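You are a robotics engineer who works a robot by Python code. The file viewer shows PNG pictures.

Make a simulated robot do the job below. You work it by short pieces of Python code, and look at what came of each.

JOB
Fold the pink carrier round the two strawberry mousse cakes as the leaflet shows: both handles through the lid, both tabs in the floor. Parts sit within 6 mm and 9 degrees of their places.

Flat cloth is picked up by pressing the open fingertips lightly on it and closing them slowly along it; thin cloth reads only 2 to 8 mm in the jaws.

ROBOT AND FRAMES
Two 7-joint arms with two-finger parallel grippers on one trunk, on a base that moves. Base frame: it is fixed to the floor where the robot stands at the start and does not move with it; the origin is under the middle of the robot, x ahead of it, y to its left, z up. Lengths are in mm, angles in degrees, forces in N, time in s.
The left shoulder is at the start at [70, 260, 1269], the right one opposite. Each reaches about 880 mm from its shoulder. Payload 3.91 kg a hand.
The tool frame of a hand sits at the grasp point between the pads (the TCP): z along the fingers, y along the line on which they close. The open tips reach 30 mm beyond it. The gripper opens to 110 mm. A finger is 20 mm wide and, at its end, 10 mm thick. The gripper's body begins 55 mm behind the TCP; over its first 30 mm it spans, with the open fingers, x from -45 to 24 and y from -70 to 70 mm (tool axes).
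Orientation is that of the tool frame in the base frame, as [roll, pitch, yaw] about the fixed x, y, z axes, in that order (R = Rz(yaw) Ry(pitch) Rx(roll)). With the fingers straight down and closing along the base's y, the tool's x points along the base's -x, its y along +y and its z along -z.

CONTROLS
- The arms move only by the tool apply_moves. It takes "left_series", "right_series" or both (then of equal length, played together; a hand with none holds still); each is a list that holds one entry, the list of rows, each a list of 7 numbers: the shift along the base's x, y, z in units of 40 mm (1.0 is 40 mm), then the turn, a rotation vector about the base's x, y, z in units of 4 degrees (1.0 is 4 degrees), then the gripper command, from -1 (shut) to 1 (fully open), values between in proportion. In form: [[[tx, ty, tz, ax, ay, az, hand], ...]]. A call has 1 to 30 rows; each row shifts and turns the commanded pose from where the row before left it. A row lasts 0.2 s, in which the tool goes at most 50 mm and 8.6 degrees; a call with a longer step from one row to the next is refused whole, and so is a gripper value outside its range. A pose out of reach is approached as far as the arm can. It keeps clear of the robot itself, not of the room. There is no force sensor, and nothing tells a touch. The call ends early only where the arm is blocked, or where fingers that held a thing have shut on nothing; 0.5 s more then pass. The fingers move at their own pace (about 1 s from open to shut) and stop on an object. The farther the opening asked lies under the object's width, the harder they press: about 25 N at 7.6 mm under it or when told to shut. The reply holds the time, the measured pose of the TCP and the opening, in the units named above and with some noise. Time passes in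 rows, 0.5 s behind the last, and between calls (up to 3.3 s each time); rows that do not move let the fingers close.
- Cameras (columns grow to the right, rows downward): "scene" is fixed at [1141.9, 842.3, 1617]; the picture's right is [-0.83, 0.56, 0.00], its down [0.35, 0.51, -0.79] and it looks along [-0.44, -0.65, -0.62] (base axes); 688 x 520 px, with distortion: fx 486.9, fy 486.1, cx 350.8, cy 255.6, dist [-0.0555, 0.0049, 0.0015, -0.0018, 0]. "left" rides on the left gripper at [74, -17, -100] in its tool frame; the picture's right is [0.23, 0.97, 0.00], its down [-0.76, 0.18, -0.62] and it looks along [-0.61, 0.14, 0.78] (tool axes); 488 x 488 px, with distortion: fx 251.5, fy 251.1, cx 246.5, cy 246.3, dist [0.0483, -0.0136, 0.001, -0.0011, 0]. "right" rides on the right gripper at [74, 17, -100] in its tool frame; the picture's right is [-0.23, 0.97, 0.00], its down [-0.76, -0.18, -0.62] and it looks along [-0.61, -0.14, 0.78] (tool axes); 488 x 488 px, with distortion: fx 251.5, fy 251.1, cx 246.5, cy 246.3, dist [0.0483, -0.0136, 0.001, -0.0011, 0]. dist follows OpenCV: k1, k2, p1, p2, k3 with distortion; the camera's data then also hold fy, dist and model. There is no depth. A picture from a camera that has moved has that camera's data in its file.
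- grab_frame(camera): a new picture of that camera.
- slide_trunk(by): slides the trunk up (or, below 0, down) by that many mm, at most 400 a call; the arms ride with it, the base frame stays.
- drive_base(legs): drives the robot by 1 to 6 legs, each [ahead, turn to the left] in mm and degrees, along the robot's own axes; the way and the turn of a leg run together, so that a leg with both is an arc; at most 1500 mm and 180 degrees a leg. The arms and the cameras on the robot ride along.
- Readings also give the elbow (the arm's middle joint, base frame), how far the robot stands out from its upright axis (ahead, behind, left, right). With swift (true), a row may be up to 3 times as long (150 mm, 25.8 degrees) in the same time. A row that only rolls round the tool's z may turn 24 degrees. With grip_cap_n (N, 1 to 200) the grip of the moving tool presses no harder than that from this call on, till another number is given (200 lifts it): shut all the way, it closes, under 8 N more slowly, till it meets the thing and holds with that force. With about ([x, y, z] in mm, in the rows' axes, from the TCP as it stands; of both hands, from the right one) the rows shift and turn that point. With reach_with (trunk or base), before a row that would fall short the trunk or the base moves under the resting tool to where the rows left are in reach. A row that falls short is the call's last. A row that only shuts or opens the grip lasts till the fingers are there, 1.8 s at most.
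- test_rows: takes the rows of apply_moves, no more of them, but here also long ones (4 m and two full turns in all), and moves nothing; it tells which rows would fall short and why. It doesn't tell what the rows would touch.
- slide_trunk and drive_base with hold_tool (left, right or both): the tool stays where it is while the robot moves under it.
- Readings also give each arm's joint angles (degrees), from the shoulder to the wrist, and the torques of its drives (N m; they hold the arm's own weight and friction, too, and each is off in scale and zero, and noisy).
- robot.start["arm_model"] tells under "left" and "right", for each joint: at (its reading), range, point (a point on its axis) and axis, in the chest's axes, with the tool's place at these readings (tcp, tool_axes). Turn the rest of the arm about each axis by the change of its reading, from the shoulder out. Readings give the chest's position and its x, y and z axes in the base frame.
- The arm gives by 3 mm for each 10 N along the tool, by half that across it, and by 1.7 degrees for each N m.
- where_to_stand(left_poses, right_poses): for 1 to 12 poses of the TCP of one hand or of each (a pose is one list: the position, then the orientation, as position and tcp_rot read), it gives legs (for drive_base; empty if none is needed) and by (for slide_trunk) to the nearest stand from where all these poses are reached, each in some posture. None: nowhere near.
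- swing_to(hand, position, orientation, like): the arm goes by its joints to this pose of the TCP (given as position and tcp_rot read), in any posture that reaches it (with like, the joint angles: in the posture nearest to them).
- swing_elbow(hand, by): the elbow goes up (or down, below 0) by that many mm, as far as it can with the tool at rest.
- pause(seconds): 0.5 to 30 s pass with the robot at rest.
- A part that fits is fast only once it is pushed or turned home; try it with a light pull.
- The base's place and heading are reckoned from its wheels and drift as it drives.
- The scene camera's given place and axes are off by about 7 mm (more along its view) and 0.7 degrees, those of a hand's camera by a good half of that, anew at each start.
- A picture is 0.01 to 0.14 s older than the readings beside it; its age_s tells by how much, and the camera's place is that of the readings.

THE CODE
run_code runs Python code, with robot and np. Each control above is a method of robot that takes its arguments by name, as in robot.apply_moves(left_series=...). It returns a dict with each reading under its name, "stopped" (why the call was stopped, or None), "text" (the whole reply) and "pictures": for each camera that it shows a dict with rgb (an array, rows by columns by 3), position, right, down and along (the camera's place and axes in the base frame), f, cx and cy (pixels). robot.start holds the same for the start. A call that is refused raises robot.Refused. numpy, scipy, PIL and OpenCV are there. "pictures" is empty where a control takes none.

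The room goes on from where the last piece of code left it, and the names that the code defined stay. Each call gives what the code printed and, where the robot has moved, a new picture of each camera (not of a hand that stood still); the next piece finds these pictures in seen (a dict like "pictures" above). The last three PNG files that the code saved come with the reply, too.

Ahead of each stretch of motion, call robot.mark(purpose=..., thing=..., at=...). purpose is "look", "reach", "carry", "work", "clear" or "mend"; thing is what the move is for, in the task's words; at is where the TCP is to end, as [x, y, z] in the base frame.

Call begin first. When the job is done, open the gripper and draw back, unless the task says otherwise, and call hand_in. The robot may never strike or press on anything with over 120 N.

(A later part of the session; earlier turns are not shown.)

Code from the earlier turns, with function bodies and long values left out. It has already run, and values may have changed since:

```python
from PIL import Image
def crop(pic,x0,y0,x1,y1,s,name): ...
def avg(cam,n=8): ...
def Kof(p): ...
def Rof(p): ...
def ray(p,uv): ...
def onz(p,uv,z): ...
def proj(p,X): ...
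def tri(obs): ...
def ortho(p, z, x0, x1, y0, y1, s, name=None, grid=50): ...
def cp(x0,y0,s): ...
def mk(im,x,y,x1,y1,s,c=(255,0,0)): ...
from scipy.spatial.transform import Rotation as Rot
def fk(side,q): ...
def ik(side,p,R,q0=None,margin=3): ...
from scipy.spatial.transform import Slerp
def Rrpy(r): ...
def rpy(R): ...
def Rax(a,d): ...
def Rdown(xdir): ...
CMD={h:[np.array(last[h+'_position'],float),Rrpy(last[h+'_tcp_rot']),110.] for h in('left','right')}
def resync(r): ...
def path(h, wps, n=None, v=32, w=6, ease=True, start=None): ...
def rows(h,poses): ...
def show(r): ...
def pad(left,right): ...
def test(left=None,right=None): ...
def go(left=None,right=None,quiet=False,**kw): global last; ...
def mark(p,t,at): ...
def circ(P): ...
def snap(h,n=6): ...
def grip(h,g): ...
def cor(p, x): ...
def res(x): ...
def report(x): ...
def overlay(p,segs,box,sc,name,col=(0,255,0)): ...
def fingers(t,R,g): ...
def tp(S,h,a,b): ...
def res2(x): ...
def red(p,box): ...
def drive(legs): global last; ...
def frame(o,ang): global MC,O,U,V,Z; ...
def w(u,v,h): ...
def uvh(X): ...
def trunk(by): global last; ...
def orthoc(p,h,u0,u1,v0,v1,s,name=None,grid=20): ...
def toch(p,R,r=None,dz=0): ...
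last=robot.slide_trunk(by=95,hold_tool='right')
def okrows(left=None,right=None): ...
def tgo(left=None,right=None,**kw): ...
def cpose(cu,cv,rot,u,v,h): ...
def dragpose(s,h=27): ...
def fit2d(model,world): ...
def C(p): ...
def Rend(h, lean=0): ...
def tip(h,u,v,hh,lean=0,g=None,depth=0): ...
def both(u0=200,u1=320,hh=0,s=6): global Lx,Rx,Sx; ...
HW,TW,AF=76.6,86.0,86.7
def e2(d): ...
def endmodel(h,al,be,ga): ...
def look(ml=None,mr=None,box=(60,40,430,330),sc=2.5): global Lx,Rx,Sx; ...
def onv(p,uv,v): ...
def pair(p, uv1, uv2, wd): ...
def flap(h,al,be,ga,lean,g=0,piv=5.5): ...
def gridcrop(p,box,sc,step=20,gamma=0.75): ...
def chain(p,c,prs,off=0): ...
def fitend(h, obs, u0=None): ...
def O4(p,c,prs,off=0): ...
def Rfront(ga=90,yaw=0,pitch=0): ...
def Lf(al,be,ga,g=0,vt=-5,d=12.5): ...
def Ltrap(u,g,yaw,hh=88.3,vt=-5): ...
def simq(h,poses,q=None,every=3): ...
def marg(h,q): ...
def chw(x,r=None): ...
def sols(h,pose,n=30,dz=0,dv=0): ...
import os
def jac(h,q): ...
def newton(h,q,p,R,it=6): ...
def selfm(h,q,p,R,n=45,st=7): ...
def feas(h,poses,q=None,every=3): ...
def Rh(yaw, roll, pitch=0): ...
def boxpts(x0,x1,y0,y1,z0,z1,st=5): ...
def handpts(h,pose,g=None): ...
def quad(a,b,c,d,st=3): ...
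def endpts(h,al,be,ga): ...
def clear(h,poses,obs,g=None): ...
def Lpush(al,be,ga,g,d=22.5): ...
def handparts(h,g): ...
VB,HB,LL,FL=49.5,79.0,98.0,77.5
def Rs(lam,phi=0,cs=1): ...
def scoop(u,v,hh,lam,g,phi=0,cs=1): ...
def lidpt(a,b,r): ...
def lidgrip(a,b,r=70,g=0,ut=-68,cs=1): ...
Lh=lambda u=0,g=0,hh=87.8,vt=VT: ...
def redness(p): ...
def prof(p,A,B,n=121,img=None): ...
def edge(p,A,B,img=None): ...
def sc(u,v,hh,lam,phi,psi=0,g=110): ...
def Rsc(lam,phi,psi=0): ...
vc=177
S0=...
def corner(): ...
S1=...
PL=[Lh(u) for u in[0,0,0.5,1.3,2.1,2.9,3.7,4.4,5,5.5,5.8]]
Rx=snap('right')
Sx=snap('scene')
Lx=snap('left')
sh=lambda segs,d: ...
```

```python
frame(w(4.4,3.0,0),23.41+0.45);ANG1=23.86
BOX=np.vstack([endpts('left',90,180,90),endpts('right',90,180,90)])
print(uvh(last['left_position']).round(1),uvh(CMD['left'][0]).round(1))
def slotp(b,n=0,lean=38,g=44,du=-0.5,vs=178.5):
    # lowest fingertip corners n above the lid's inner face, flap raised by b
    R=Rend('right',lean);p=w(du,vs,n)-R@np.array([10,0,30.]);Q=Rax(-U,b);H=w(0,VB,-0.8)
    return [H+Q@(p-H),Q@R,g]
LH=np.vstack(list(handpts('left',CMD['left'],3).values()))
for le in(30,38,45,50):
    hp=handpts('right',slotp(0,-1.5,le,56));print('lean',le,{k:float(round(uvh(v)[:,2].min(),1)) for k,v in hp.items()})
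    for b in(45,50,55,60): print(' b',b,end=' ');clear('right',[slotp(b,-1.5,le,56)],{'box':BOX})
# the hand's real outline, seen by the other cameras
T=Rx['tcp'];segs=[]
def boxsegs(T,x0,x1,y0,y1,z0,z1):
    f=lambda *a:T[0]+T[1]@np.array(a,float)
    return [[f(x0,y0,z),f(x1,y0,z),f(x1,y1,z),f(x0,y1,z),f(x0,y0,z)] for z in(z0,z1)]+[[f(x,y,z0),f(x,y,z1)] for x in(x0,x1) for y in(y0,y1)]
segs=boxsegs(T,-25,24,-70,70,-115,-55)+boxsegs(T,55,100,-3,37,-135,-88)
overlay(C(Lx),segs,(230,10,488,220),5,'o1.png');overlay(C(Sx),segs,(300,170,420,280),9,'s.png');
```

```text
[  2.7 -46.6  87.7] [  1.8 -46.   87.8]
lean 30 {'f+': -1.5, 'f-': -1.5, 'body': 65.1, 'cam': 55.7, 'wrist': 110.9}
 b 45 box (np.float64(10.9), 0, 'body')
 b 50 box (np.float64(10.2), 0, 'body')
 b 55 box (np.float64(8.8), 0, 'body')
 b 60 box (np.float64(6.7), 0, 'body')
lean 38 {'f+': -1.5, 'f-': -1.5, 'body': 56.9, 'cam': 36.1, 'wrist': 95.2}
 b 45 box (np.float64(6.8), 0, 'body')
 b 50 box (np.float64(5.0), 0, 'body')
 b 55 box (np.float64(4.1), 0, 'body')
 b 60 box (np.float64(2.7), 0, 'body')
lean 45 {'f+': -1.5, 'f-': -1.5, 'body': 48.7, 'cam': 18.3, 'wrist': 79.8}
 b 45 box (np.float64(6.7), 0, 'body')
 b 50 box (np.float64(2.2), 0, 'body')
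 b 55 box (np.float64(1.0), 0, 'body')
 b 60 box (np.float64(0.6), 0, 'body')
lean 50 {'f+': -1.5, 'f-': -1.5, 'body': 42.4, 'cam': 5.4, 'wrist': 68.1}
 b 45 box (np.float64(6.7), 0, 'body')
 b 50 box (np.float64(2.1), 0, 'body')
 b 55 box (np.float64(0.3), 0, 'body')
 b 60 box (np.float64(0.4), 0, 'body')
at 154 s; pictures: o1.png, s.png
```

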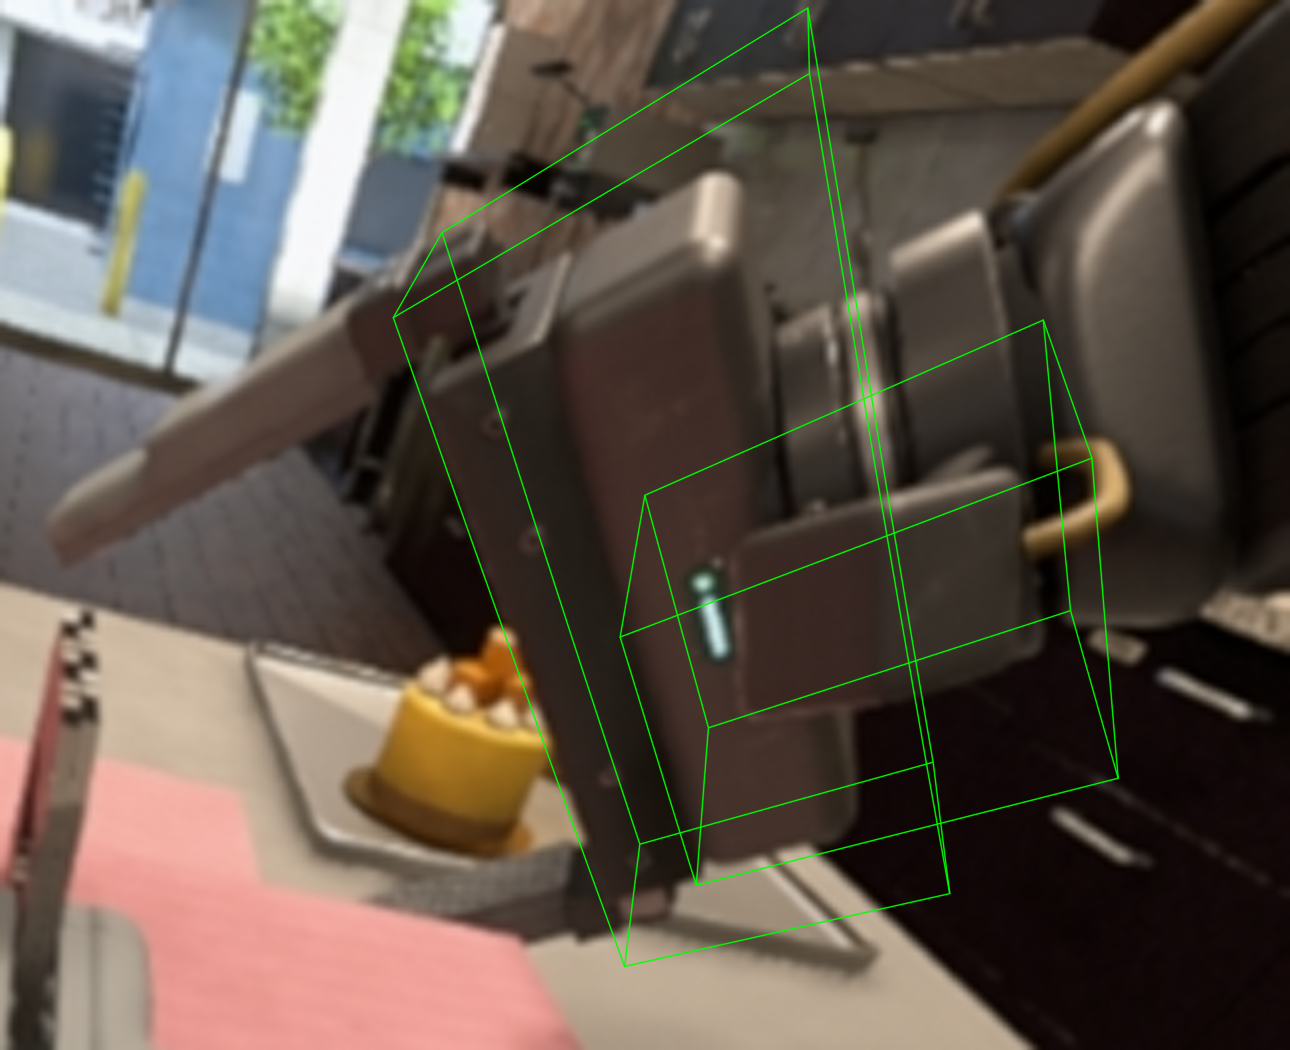

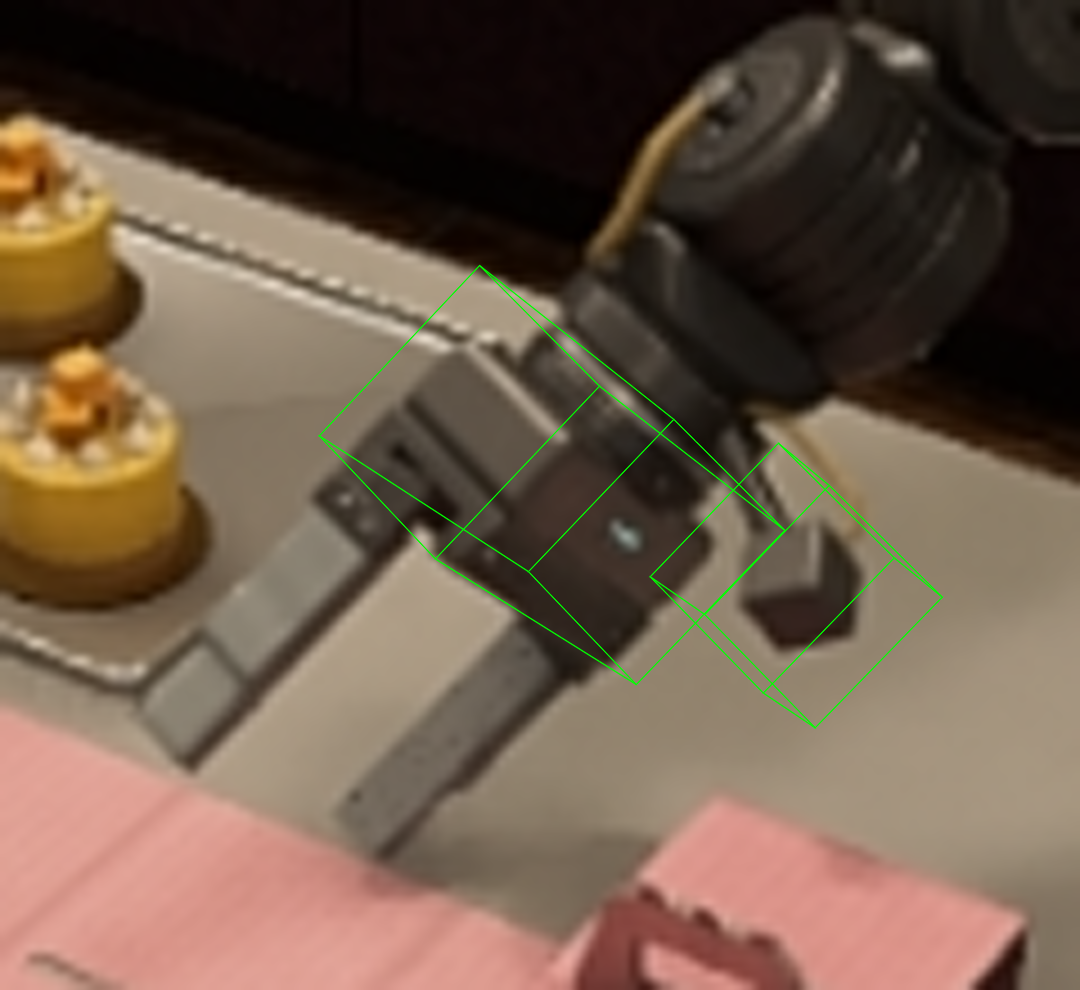

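```python
def handparts(h,g):
    cy=-17 if h=='left' else 17
    th=np.linspace(0,2*np.pi,28)
    F=lambda s:np.vstack([boxpts(-10,10,s*g/2,s*(g/2+10),0,30,2),boxpts(-10,10,s*g/2,s*(g/2+14.5),-45,2,3),boxpts(-13,13,s*g/2,s*(g/2+15),-70,-45,4)])
    return {'f+':F(1),'f-':F(-1),
            'body':np.vstack([boxpts(-25,24,-58,58,-108,-55),boxpts(-45,-25,-22,22,-100,-55)]),
            'cam':boxpts(60,100,cy-17,cy+17,-130,-90),
            'wrist':np.array([[(35 if z>-150 else 48)*np.cos(t),(35 if z>-150 else 48)*np.sin(t),z] for t in th for z in np.arange(-300,-105,10)])}
LE=29
for b in(50,55,60,65,70,75): print(' b',b,end=' ');clear('right',[slotp(b,-1.5,LE,56)],{'box':BOX})
pre=slotp(0,4,LE,44,-0.9)
mid=[w(-45,172,65),Slerp([0,1],Rot.from_matrix([CMD['right'][1],pre[1]]))(0.5).as_matrix(),70]
PR=path('right',[mid,slotp(0,12,LE,44,-0.9),pre],w=7.3)
print(len(PR),[float(round(min(uvh(v)[:,2].min() for v in handpts('right',p,min(110,p[2]+8)).values()),1)) for p in PR]);clear('right',PR,{'box':BOX})
ALL=PR+[slotp(b,-2.5,LE,56) for b in(0,20,40,60)]
simq('right',ALL,every=2);test(None,ALL)
```

```text
b 50 box (np.float64(10.4), 0, 'body')
 b 55 box (np.float64(10.4), 0, 'body')
 b 60 box (np.float64(10.4), 0, 'body')
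 b 65 box (np.float64(9.9), 0, 'f+')
 b 70 box (np.float64(4.9), 0, 'f+')
 b 75 box (np.float64(0.8), 0, 'f+')
16 [4.5, 5.1, 6.9, 9.2, 11.6, 13.8, 16.0, 17.8, 19.3, 20.6, 21.1, 20.7, 19.1, 16.6, 13.5, 4.0]
box (np.float64(28.3), 0, 'cam')
0 [ 69.  29. -95.  83. -23.  -4. 139.] 0.0 elbow [-413.  -80.  321.]
2 [ 71.  27. -98.  79. -24.   2. 131.] 0.0 elbow [-403.  -71.  332.]
4 [  74.   24. -102.   74.  -25.    9.  121.] 0.0 elbow [-386.  -60.  345.]
6 [  77.   20. -107.   68.  -25.   16.  109.] 0.0 elbow [-361.  -48.  360.]
8 [  80.   15. -114.   62.  -25.   22.   98.] 0.0 elbow [-329.  -37.  375.]
10 [  83.    9. -120.   57.  -25.   27.   88.] 0.0 elbow [-292.  -30.  386.]
12 [  84.    4. -126.   52.  -24.   31.   80.] 0.0 elbow [-259.  -28.  391.]
14 [  84.    0. -131.   49.  -23.   34.   74.] 0.0 elbow [-237.  -28.  391.]
16 [  82.   -1. -133.   45.  -22.   35.   72.] 0.0 elbow [-227.  -31.  378.]
18 [  94.   11. -134.   97.   -7.  -31.   61.] 0.0 elbow [-312.  -26.  453.]
19 [  90.   10. -144.  109.   26.  -58.   31.] 0.0 elbow [-309.  -27.  428.]
every row is in reach
at 154 s; pictures: scene
```

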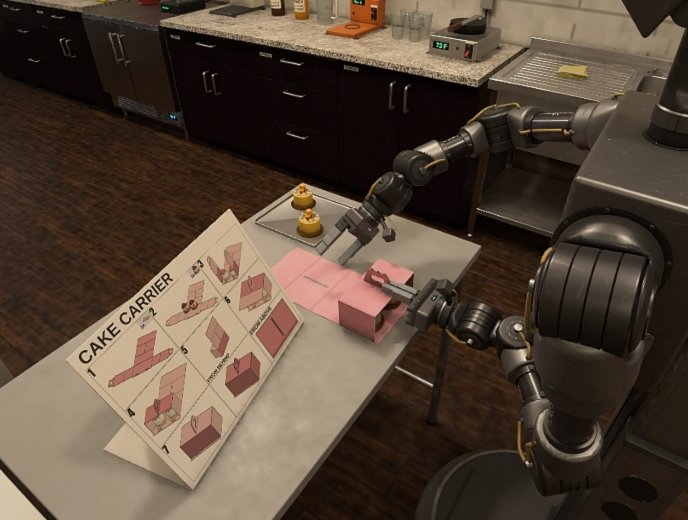

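```python
pre=slotp(0,3,LE,44,-0.9)
PR=PR[:-2]+[[PR[-2][0]-2*Z,PR[-2][1],PR[-2][2]],slotp(0,6,LE,44,-0.9),pre]
PL=path('left',[[w(-0.4,-46,87.8),Rfront(),0]],n=6)
mark('mend','lid of the carrier',pre[0])
r=tgo(PL,PR)
Rx=snap('right');Sx=snap('scene');Lx=snap('left')
def vcorn(p=None):
    T=(np.array(last['right_position']),Rrpy(last['right_tcp_rot']));g=last['right_finger_gap']
    return [T[0]+T[1]@np.array([10,s*g/2,30]) for s in(1,-1)]
print(uvh(np.array(vcorn())).round(1))
orthoc(C(Rx),0,-30,30,130,230,10,'o1.png',grid=10);crop(Rx,140,140,360,270,7,'o2.png')
```

```text
t 158.0 stopped: None
left [649.8, 265.3, 909.0] [114.0, -89.9, -0.3] gap 3.3 err [ 0.6  0.6 -0.3] q [-10.7, -6.8, -54.3, 101.9, 51.6, 3.2, 163.7] tq [1.21, -7.96, 0.58, 8.33, -0.75, 0.6, 0.09]
right [733.5, 58.5, 854.1] [179.7, 29.2, -156.3] gap 44.9 err [-0.8  1.7 -1.5] q [82.0, -0.7, -128.0, 45.4, -27.3, 33.7, 68.0] tq [29.13, -0.69, 5.3, -2.23, 0.92, 0.21, -0.03]
[[ -0.8 154.1   1.6]
 [ -0.8 199.    1.4]]
at 158 s; pictures: scene, right, left, o1.png, o2.png
```

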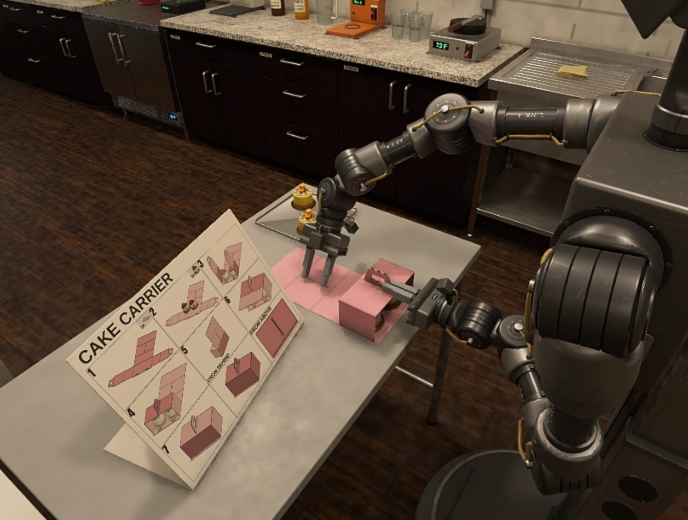

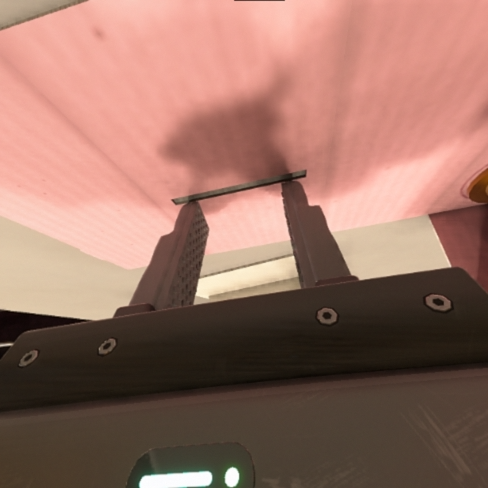

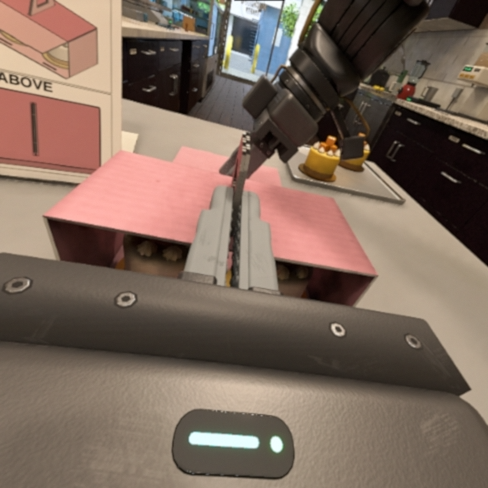

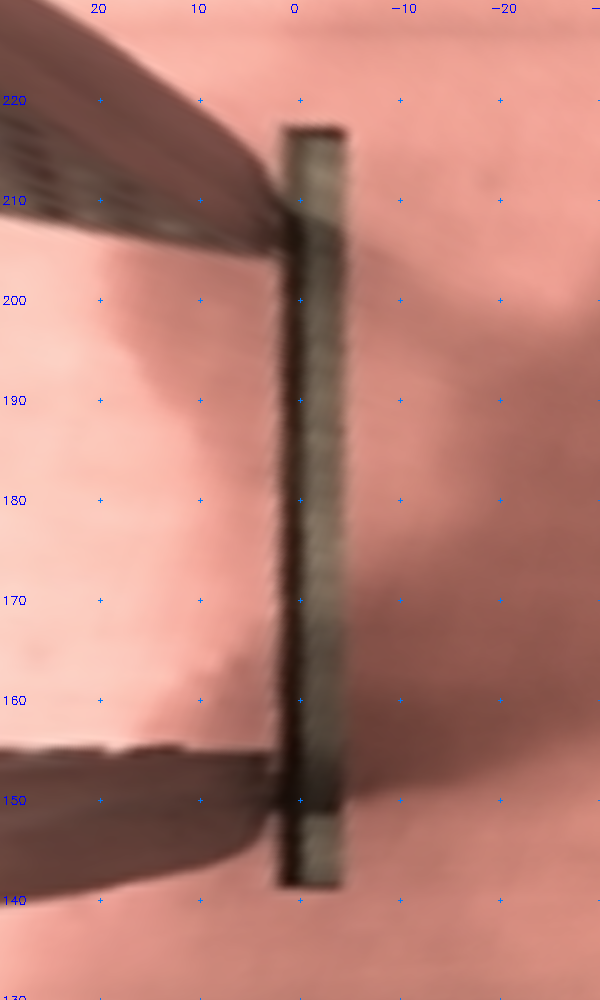

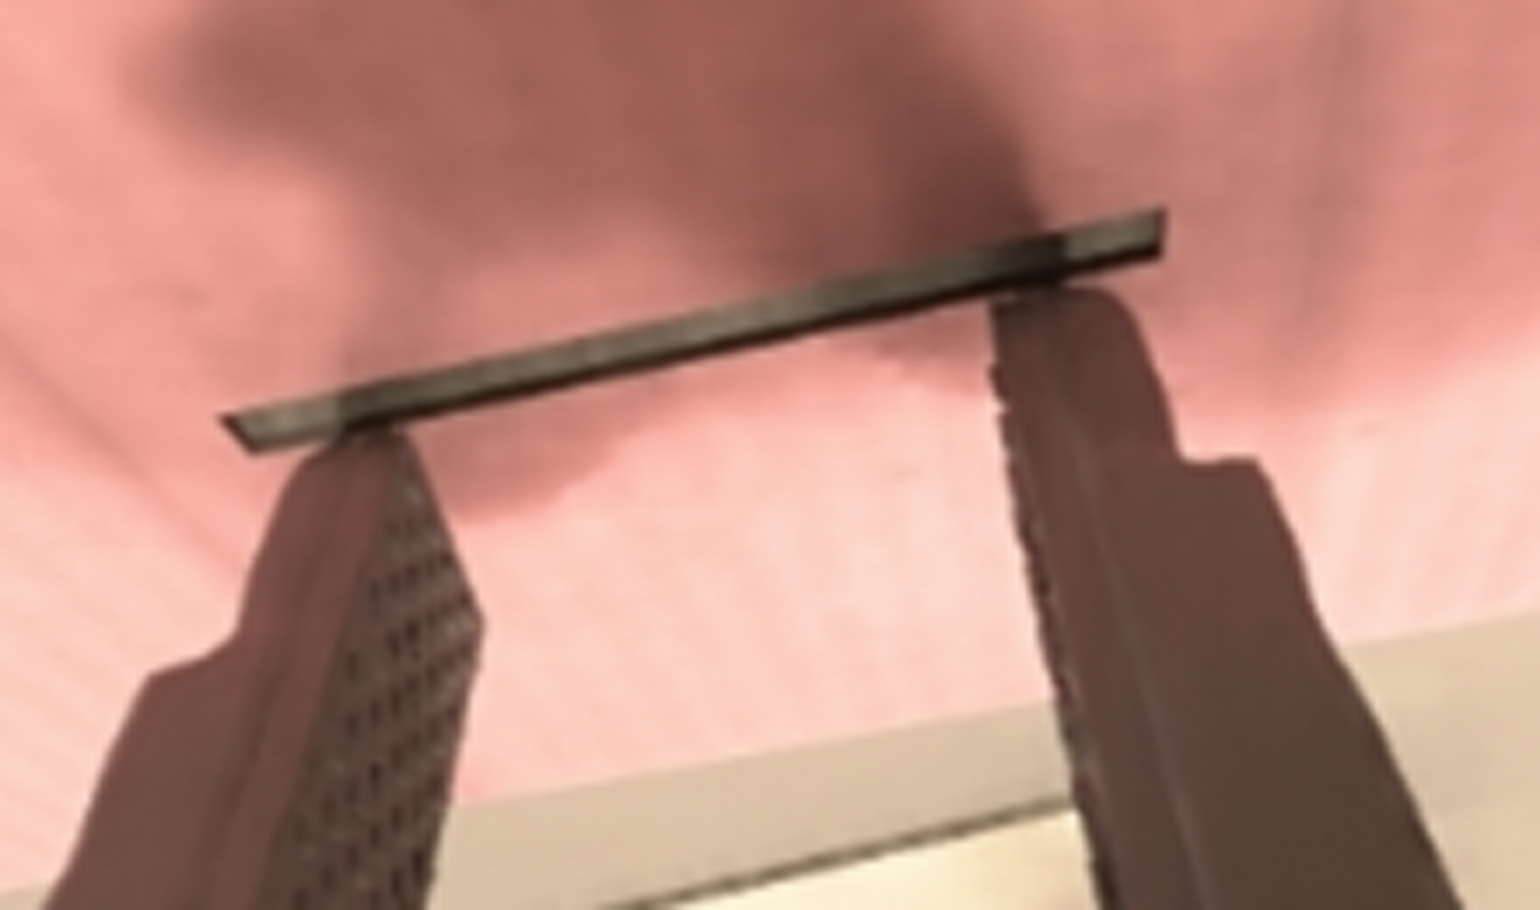

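```python
DU=-1.6
PR=[slotp(0,1.2,LE,44,DU),slotp(0,-2.6,LE,44,DU)]
mark('mend','lid of the carrier',PR[-1][0])
r=tgo(None,PR)
Rx=snap('right');print(uvh(np.array(vcorn())).round(1))
a=orthoc(C(Rx),0,-30,30,130,230,10,'o1.png',grid=10)
```

```text
t 158.9 stopped: None
left [649.7, 265.3, 909.0] [111.2, -89.9, 2.5] gap 3.3 err [ 0.5  0.6 -0.3] q [-10.7, -6.7, -54.3, 101.9, 51.6, 3.2, 163.7] tq [1.79, -8.19, 0.95, 8.2, -0.78, 0.45, 0.08]
right [733.8, 57.9, 850.5] [179.8, 29.2, -156.3] gap 44.9 err [0.2 1.4 0.5] q [81.4, -1.0, -128.3, 44.3, -27.0, 34.0, 67.8] tq [27.11, 0.09, 4.85, -2.27, 0.81, 0.01, -0.07]
[[ -0.8 154.8  -2. ]
 [ -0.8 199.7  -2.1]]
at 159 s; pictures: scene, right, o1.png
```

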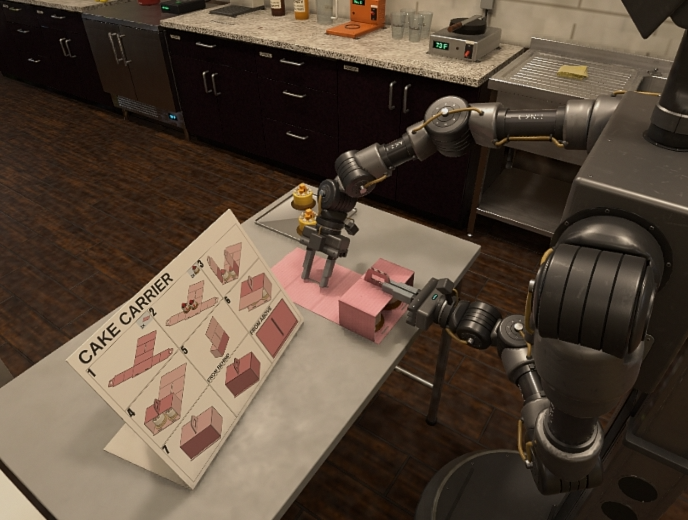

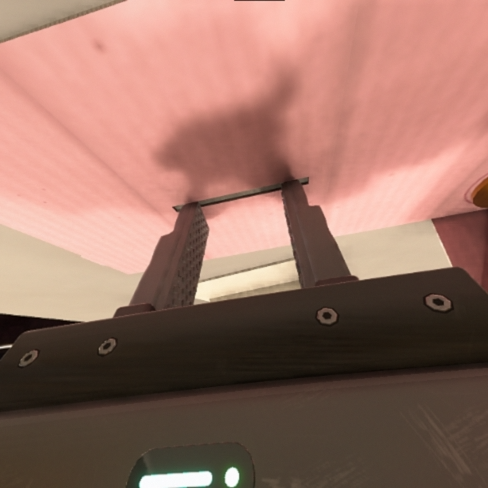

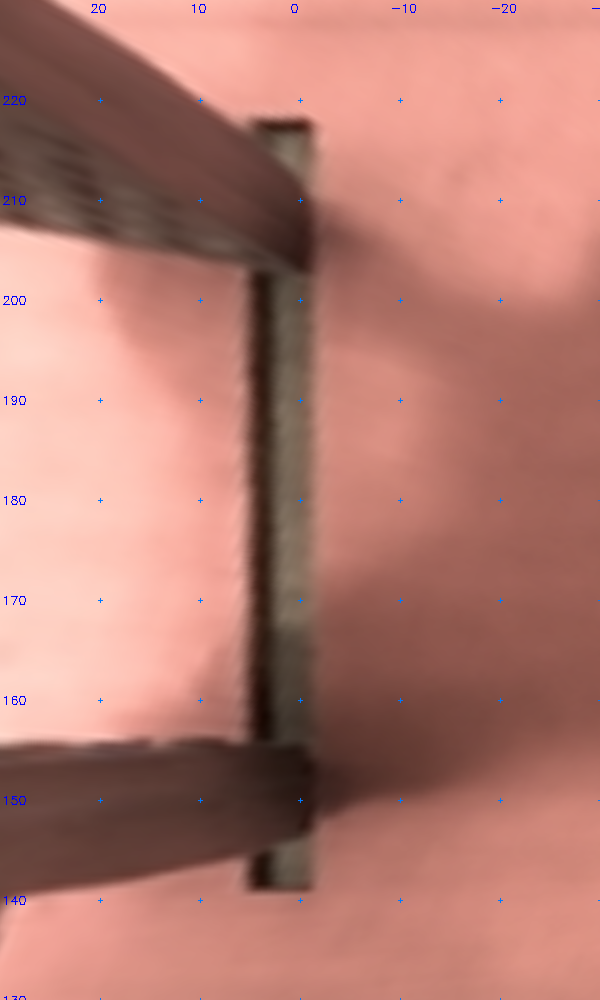

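```python
PR=[slotp(0,-2.8,LE,g,DU) for g in(49,53,57,61,61)]
r=tgo(None,PR,grip_cap_n=12)
Rx=snap('right');print(uvh(np.array(vcorn())).round(1))
a=orthoc(C(Rx),0,-30,30,130,230,10,'o1.png',grid=10)
```

```text
t 165.5 stopped: None
left [649.5, 265.7, 909.1] [114.2, -89.9, -0.6] gap 3.3 err [ 0.3  1.  -0.2] q [-10.7, -6.7, -54.3, 102.0, 51.6, 3.2, 163.7] tq [1.53, -8.23, 1.1, 8.32, -0.72, 0.59, 0.07]
right [733.3, 58.1, 850.5] [180.0, 29.1, -156.4] gap 56.8 err [-0.3  1.6  0.7] q [81.4, -1.0, -128.3, 44.4, -27.2, 33.8, 67.7] tq [27.56, -0.36, 4.09, -2.42, 0.67, -0.08, -0.03]
[[ -1.1 148.6  -2.1]
 [ -1.4 205.4  -2.1]]
at 166 s; pictures: scene, right, left, o1.png
```

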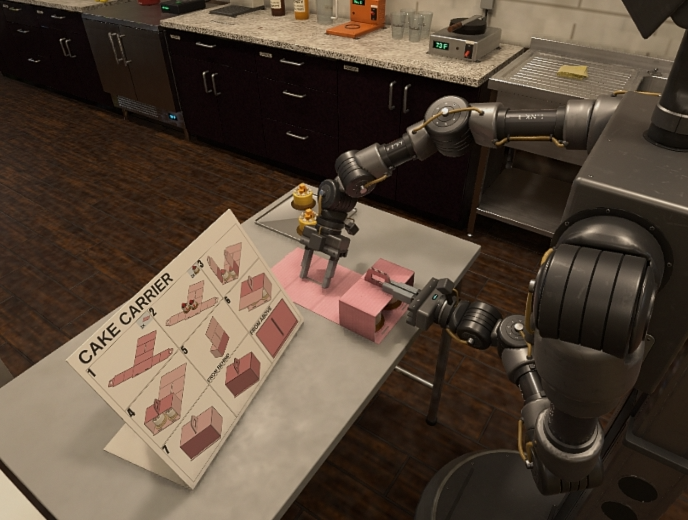

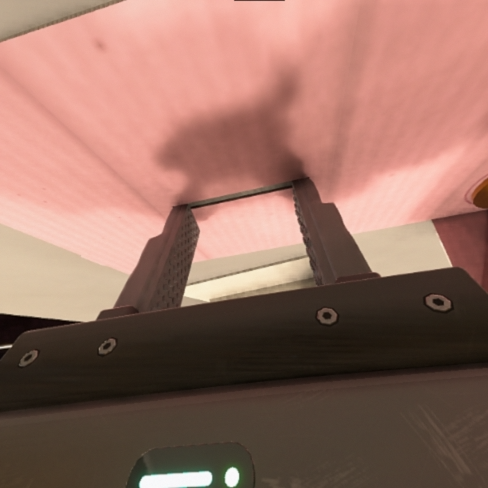

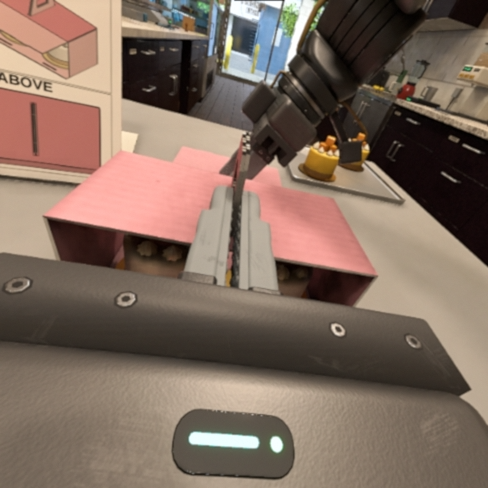

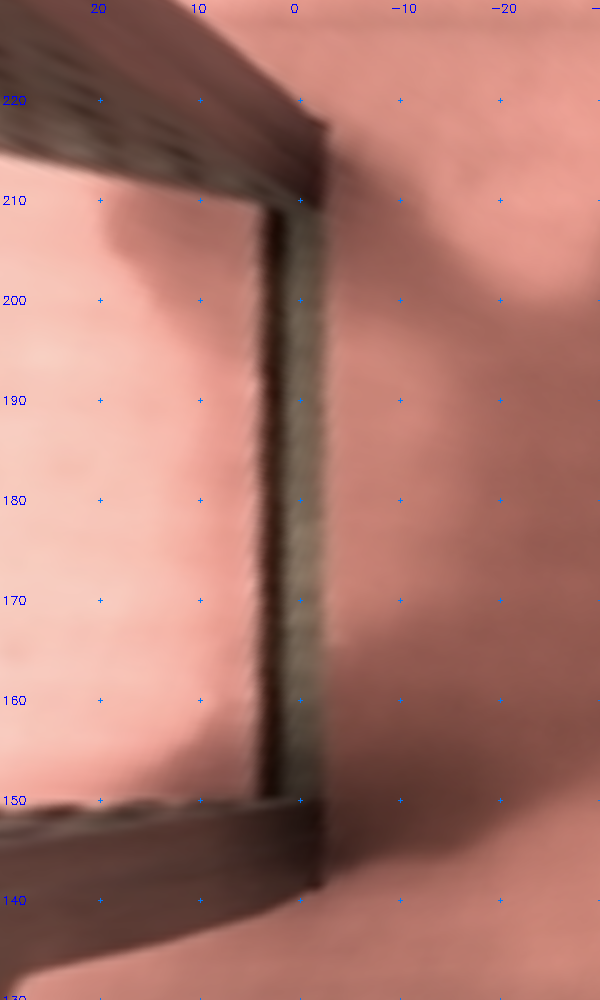

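```python
arc=lambda b,g=61:slotp(b,-1.9,LE,g,-1.2,177.7)
PR=[arc(b) for b in(1.2,3.5,7,11.5,16.5,20)]
mark('work','back wall of the carrier',arc(62)[0])
r=tgo(None,PR)
Rx=snap('right');Sx=snap('scene');Lx=snap('left')
def backmodel(a,b,c):
    P=[np.array([VB,-0.8])]
    for L,x in((HB,a),(LL,b),(FL,c)):P.append(P[-1]+L*e2(x))
    W3=lambda p,u:w(u,p[0],p[1])
    out=[[W3(p,-AF),W3(q,-AF),W3(q,AF),W3(p,AF),W3(p,-AF)] for p,q in zip(P,P[1:])]
    out.append([W3(P[1]+d*e2(b),u) for d,u in[(12,-3.15),(88,-3.15),(88,3.15),(12,3.15),(12,-3.15)]])
    return out
overlay(C(Sx),backmodel(20,20,19)+endmodel('left',90,180,90),(250,180,480,400),5,'s.png');
```

```text
t 167.1 stopped: None
left [648.5, 265.2, 910.0] [158.7, -89.8, -44.9] gap 3.3 err [-0.7  0.5  0.7] q [-10.7, -6.9, -54.3, 101.9, 51.7, 3.2, 163.5] tq [2.28, -8.52, 1.53, 8.53, -0.66, 0.53, -0.01]
right [726.7, 75.0, 892.8] [-157.2, 26.9, -145.5] gap 57.1 err [0.3 1.1 0.1] q [88.2, 9.9, -124.3, 77.3, -21.8, -2.3, 65.6] tq [27.36, -0.49, 8.12, -0.78, 1.25, 0.45, 0.02]
at 167 s; pictures: scene, right, left, s.png
```

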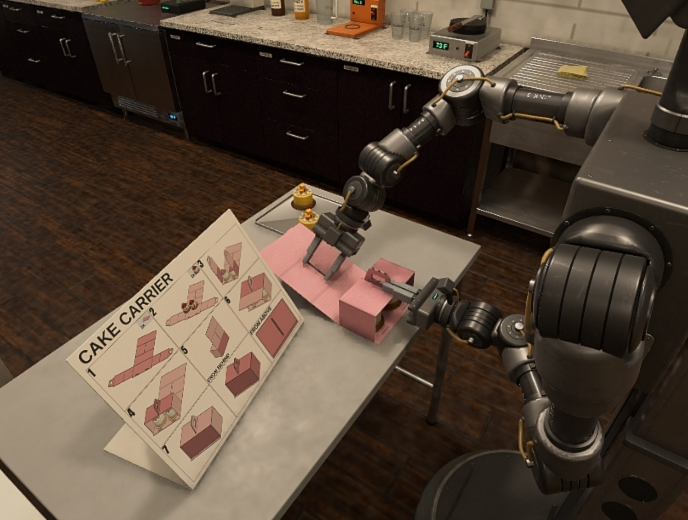

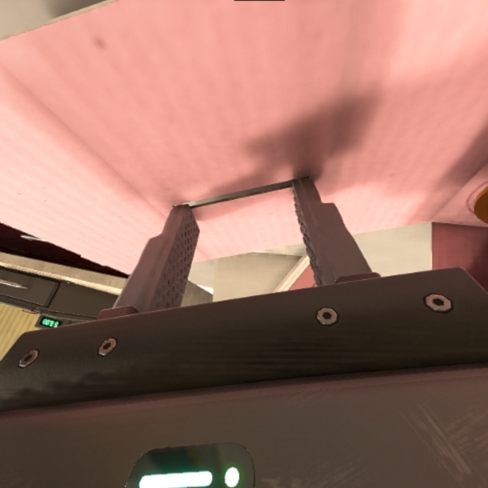

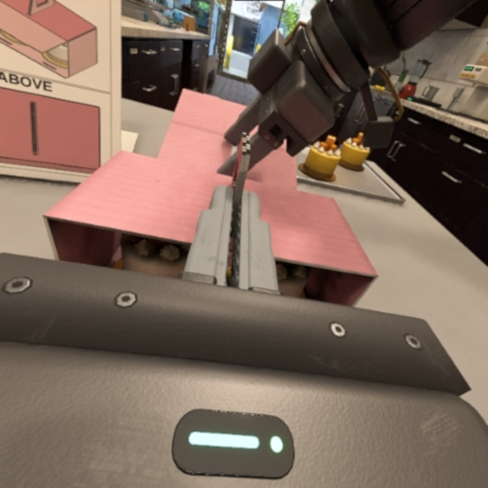

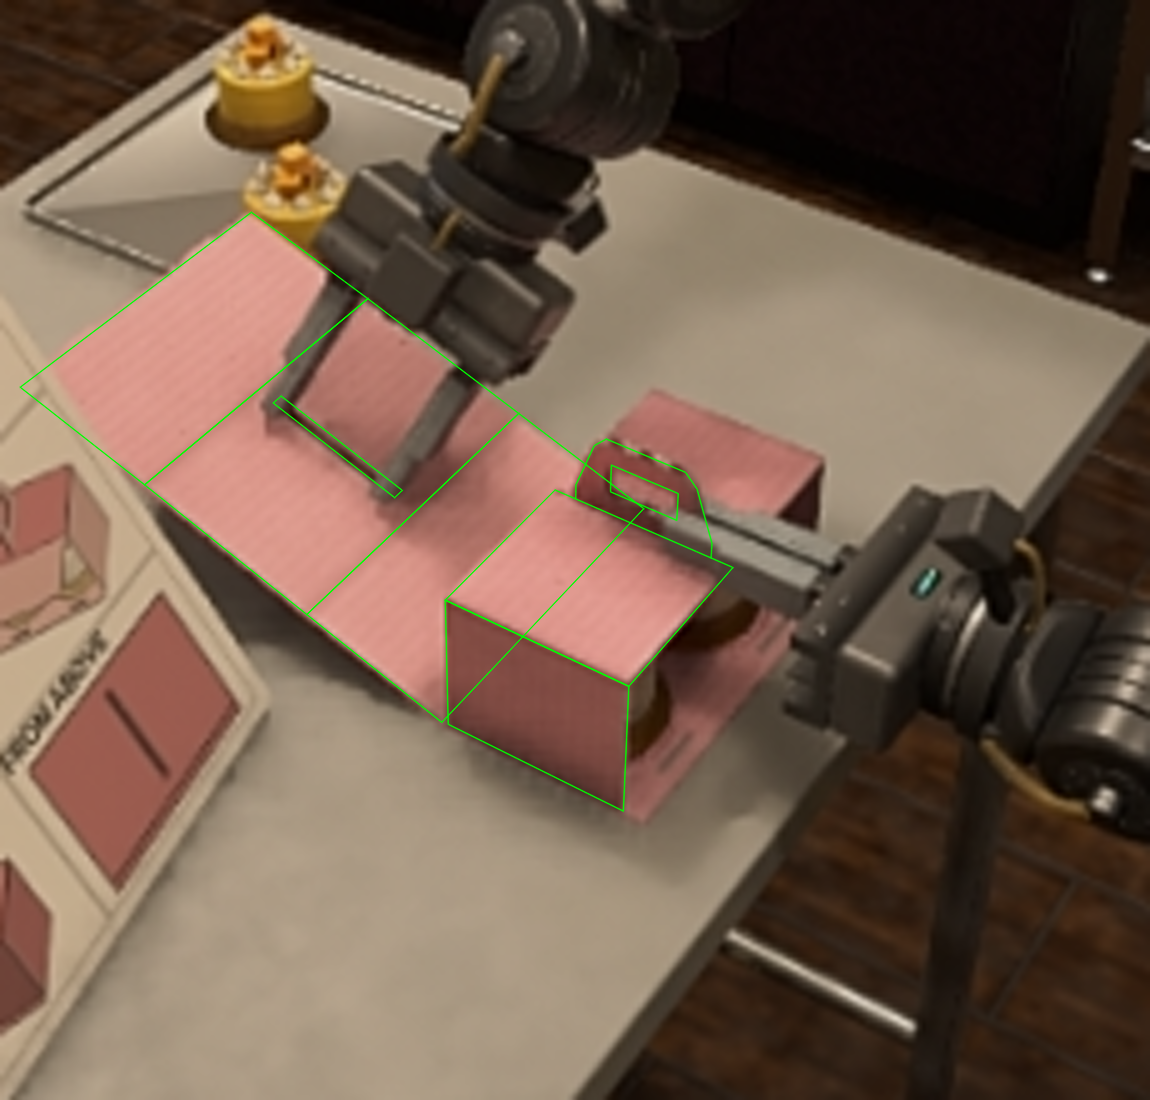

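```python
def arc2(a,b,g=61,n=-1.7):
    p,R,_=slotp(0,n,LE,g,-1.2,177.5);Q=Rax(-U,b);K=lidpt(a,b,0)
    return [w(0,K[0],K[1])+Q@(p-w(0,VB+HB,-0.8)),Q@R,g]
PR=[arc2(a,b) for a,b in[(21,24),(25.5,30),(32,37),(38.5,43.5),(45,50),(51.5,56.5),(57,62),(60.5,65.5),(62,67)]]
LH=np.vstack(list(handpts('left',CMD['left'],3).values()))
clear('right',PR,{'box':BOX,'lhand':LH},57)
r=tgo(None,PR)
Rx=snap('right');Sx=snap('scene');Lx=snap('left')
overlay(C(Sx),backmodel(62,67,66)+endmodel('left',90,180,90),(250,150,480,370),5,'s.png');
```

```text
box (np.float64(10.1), 8, 'body')
lhand (np.float64(9.0), 8, 'body')
t 169.4 stopped: None
left [650.0, 265.3, 909.8] [170.5, -89.7, -57.0] gap 3.3 err [0.8 0.6 0.5] q [-10.7, -6.9, -54.3, 102.0, 51.7, 2.9, 163.4] tq [1.82, -8.78, 0.97, 8.0, -0.71, 0.74, 0.09]
right [694.0, 148.9, 948.1] [-110.7, 10.9, -129.0] gap 60.9 err [0.7 0.2 0.7] q [73.6, 18.9, -128.3, 109.2, 43.6, -57.2, -8.9] tq [22.05, 0.14, 6.82, 3.27, 1.49, 0.38, -0.14]
at 169 s; pictures: scene, right, left, s.png
```

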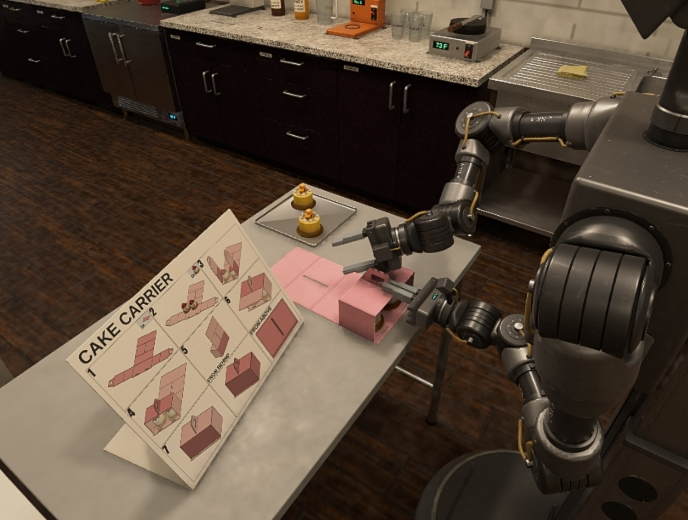

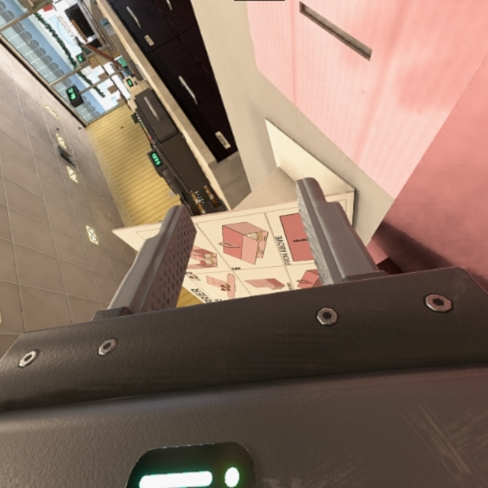

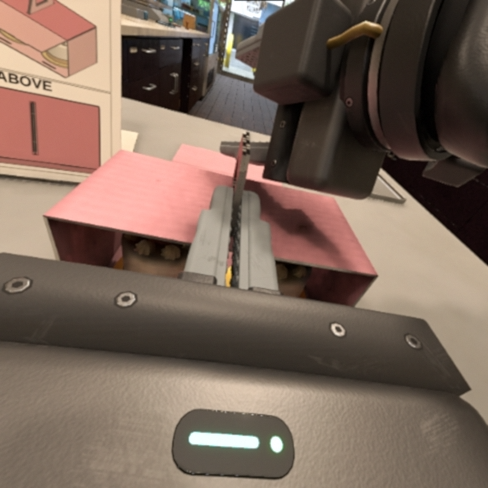

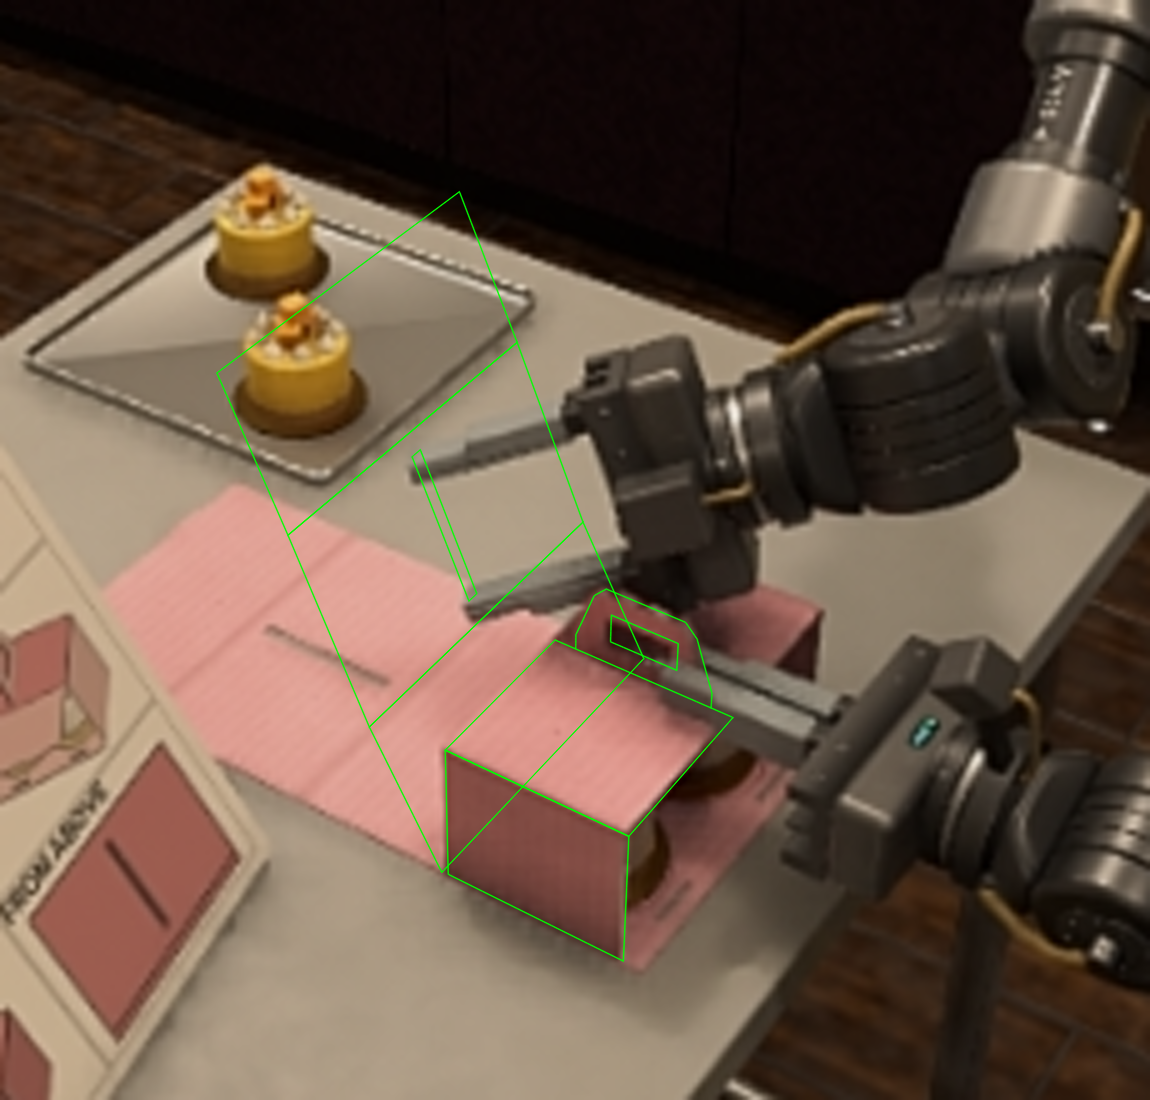

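```python
orthoc(C(Sx),0,-120,120,-80,320,3,'s.png')
orthoc(C(Rx),0,-40,120,40,320,4,'o1.png')
print(uvh(C(Rx)['position']),uvh(C(Sx)['position']),uvh(C(Lx)['position']))
Image.fromarray(np.hstack([overlay(C(Rx),backmodel(0,0,0),(230,0,488,220),4,None),overlay(C(Lx),backmodel(0,0,0),(150,100,280,210),8,None)])).save('o2.png')
```

```text
[-115.42656469   24.70947746  131.90563222] [ 697.31127488 -397.06131272  797.35330569] [   9.32943984 -145.68204583  160.25518267]
at 169 s; pictures: s.png, o1.png
```

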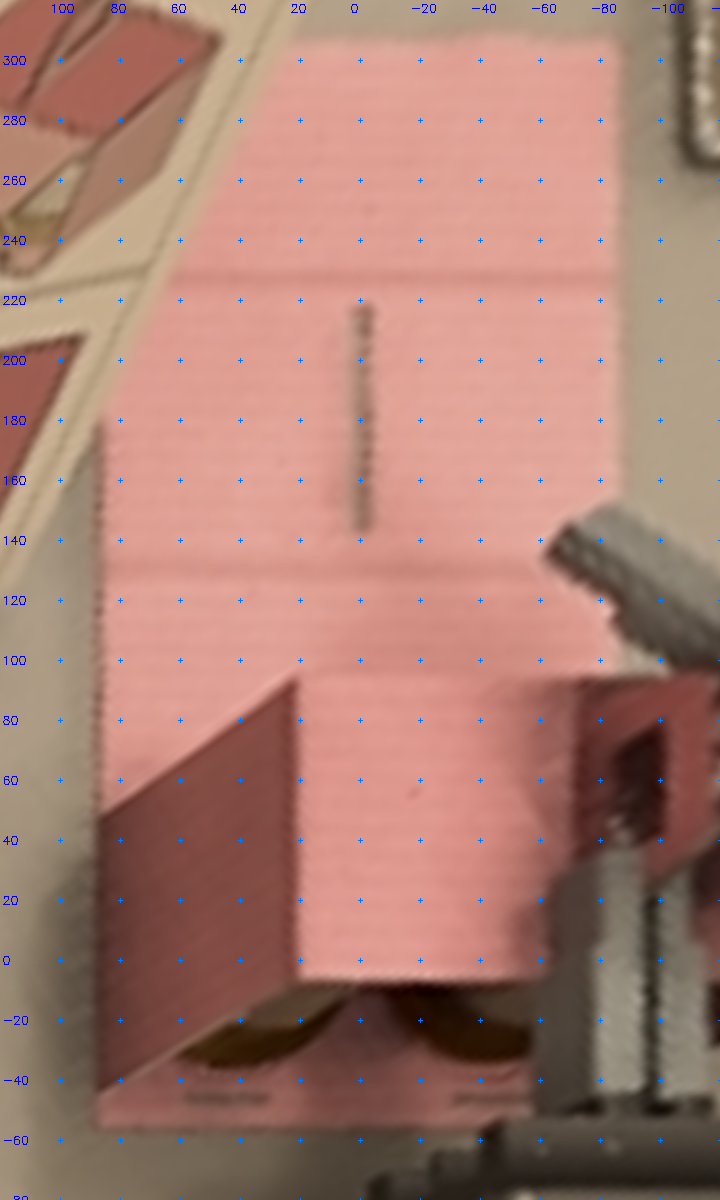

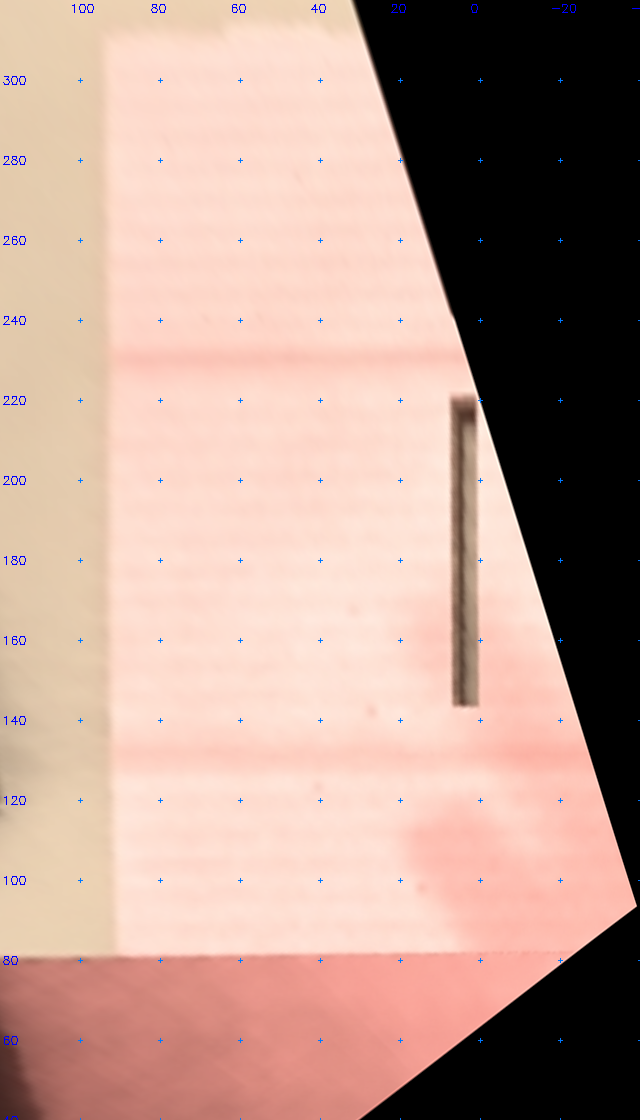

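```python
LE=32
pre=slotp(0,5.5,LE,48,-1.3,178.3)
PR=path('right',[slotp(42,2,30,52,-1.3),slotp(18,5,31,48,-1.3),pre],n=12)
clear('right',PR,{'box':BOX,'lhand':LH},58)
mark('mend','lid of the carrier',pre[0])
r=tgo(None,PR,grip_cap_n=200)
Rx=snap('right');Sx=snap('scene');print(uvh(np.array(vcorn())).round(1))
orthoc(C(Rx),2,-30,30,130,230,10,'o1.png',grid=10);crop(Rx,140,140,360,270,7,'o2.png');print(sorted(os.listdir('pics'))[-12:])
```

```text
box (np.float64(11.3), 0, 'body')
lhand (np.float64(14.1), 0, 'body')
t 172.2 stopped: None
left [650.3, 265.4, 909.7] [164.4, -89.7, -50.7] gap 3.3 err [1.1 0.7 0.4] q [-10.7, -6.9, -54.3, 101.9, 51.7, 3.0, 163.5] tq [2.05, -7.89, 0.88, 8.09, -0.87, 0.69, 0.11]
right [732.5, 57.7, 857.7] [179.7, 32.1, -156.4] gap 47.8 err [ 0.1  1.5 -0. ] q [76.8, 1.2, -108.5, 39.9, -44.0, 28.4, 49.3] tq [29.42, -1.25, 4.55, -0.24, 0.68, 0.26, -0.01]
[[ -0.5 153.    5.6]
 [ -0.5 200.8   5.4]]
['994_left.json', '994_left.png', '995_left.json', '995_left.png', '996_left.json', '996_left.png', '997_left.json', '997_left.png', '997_right.json', '997_right.png', '997_scene.json', '997_scene.png']
at 172 s; pictures: scene, right, left, o1.png, o2.png
```

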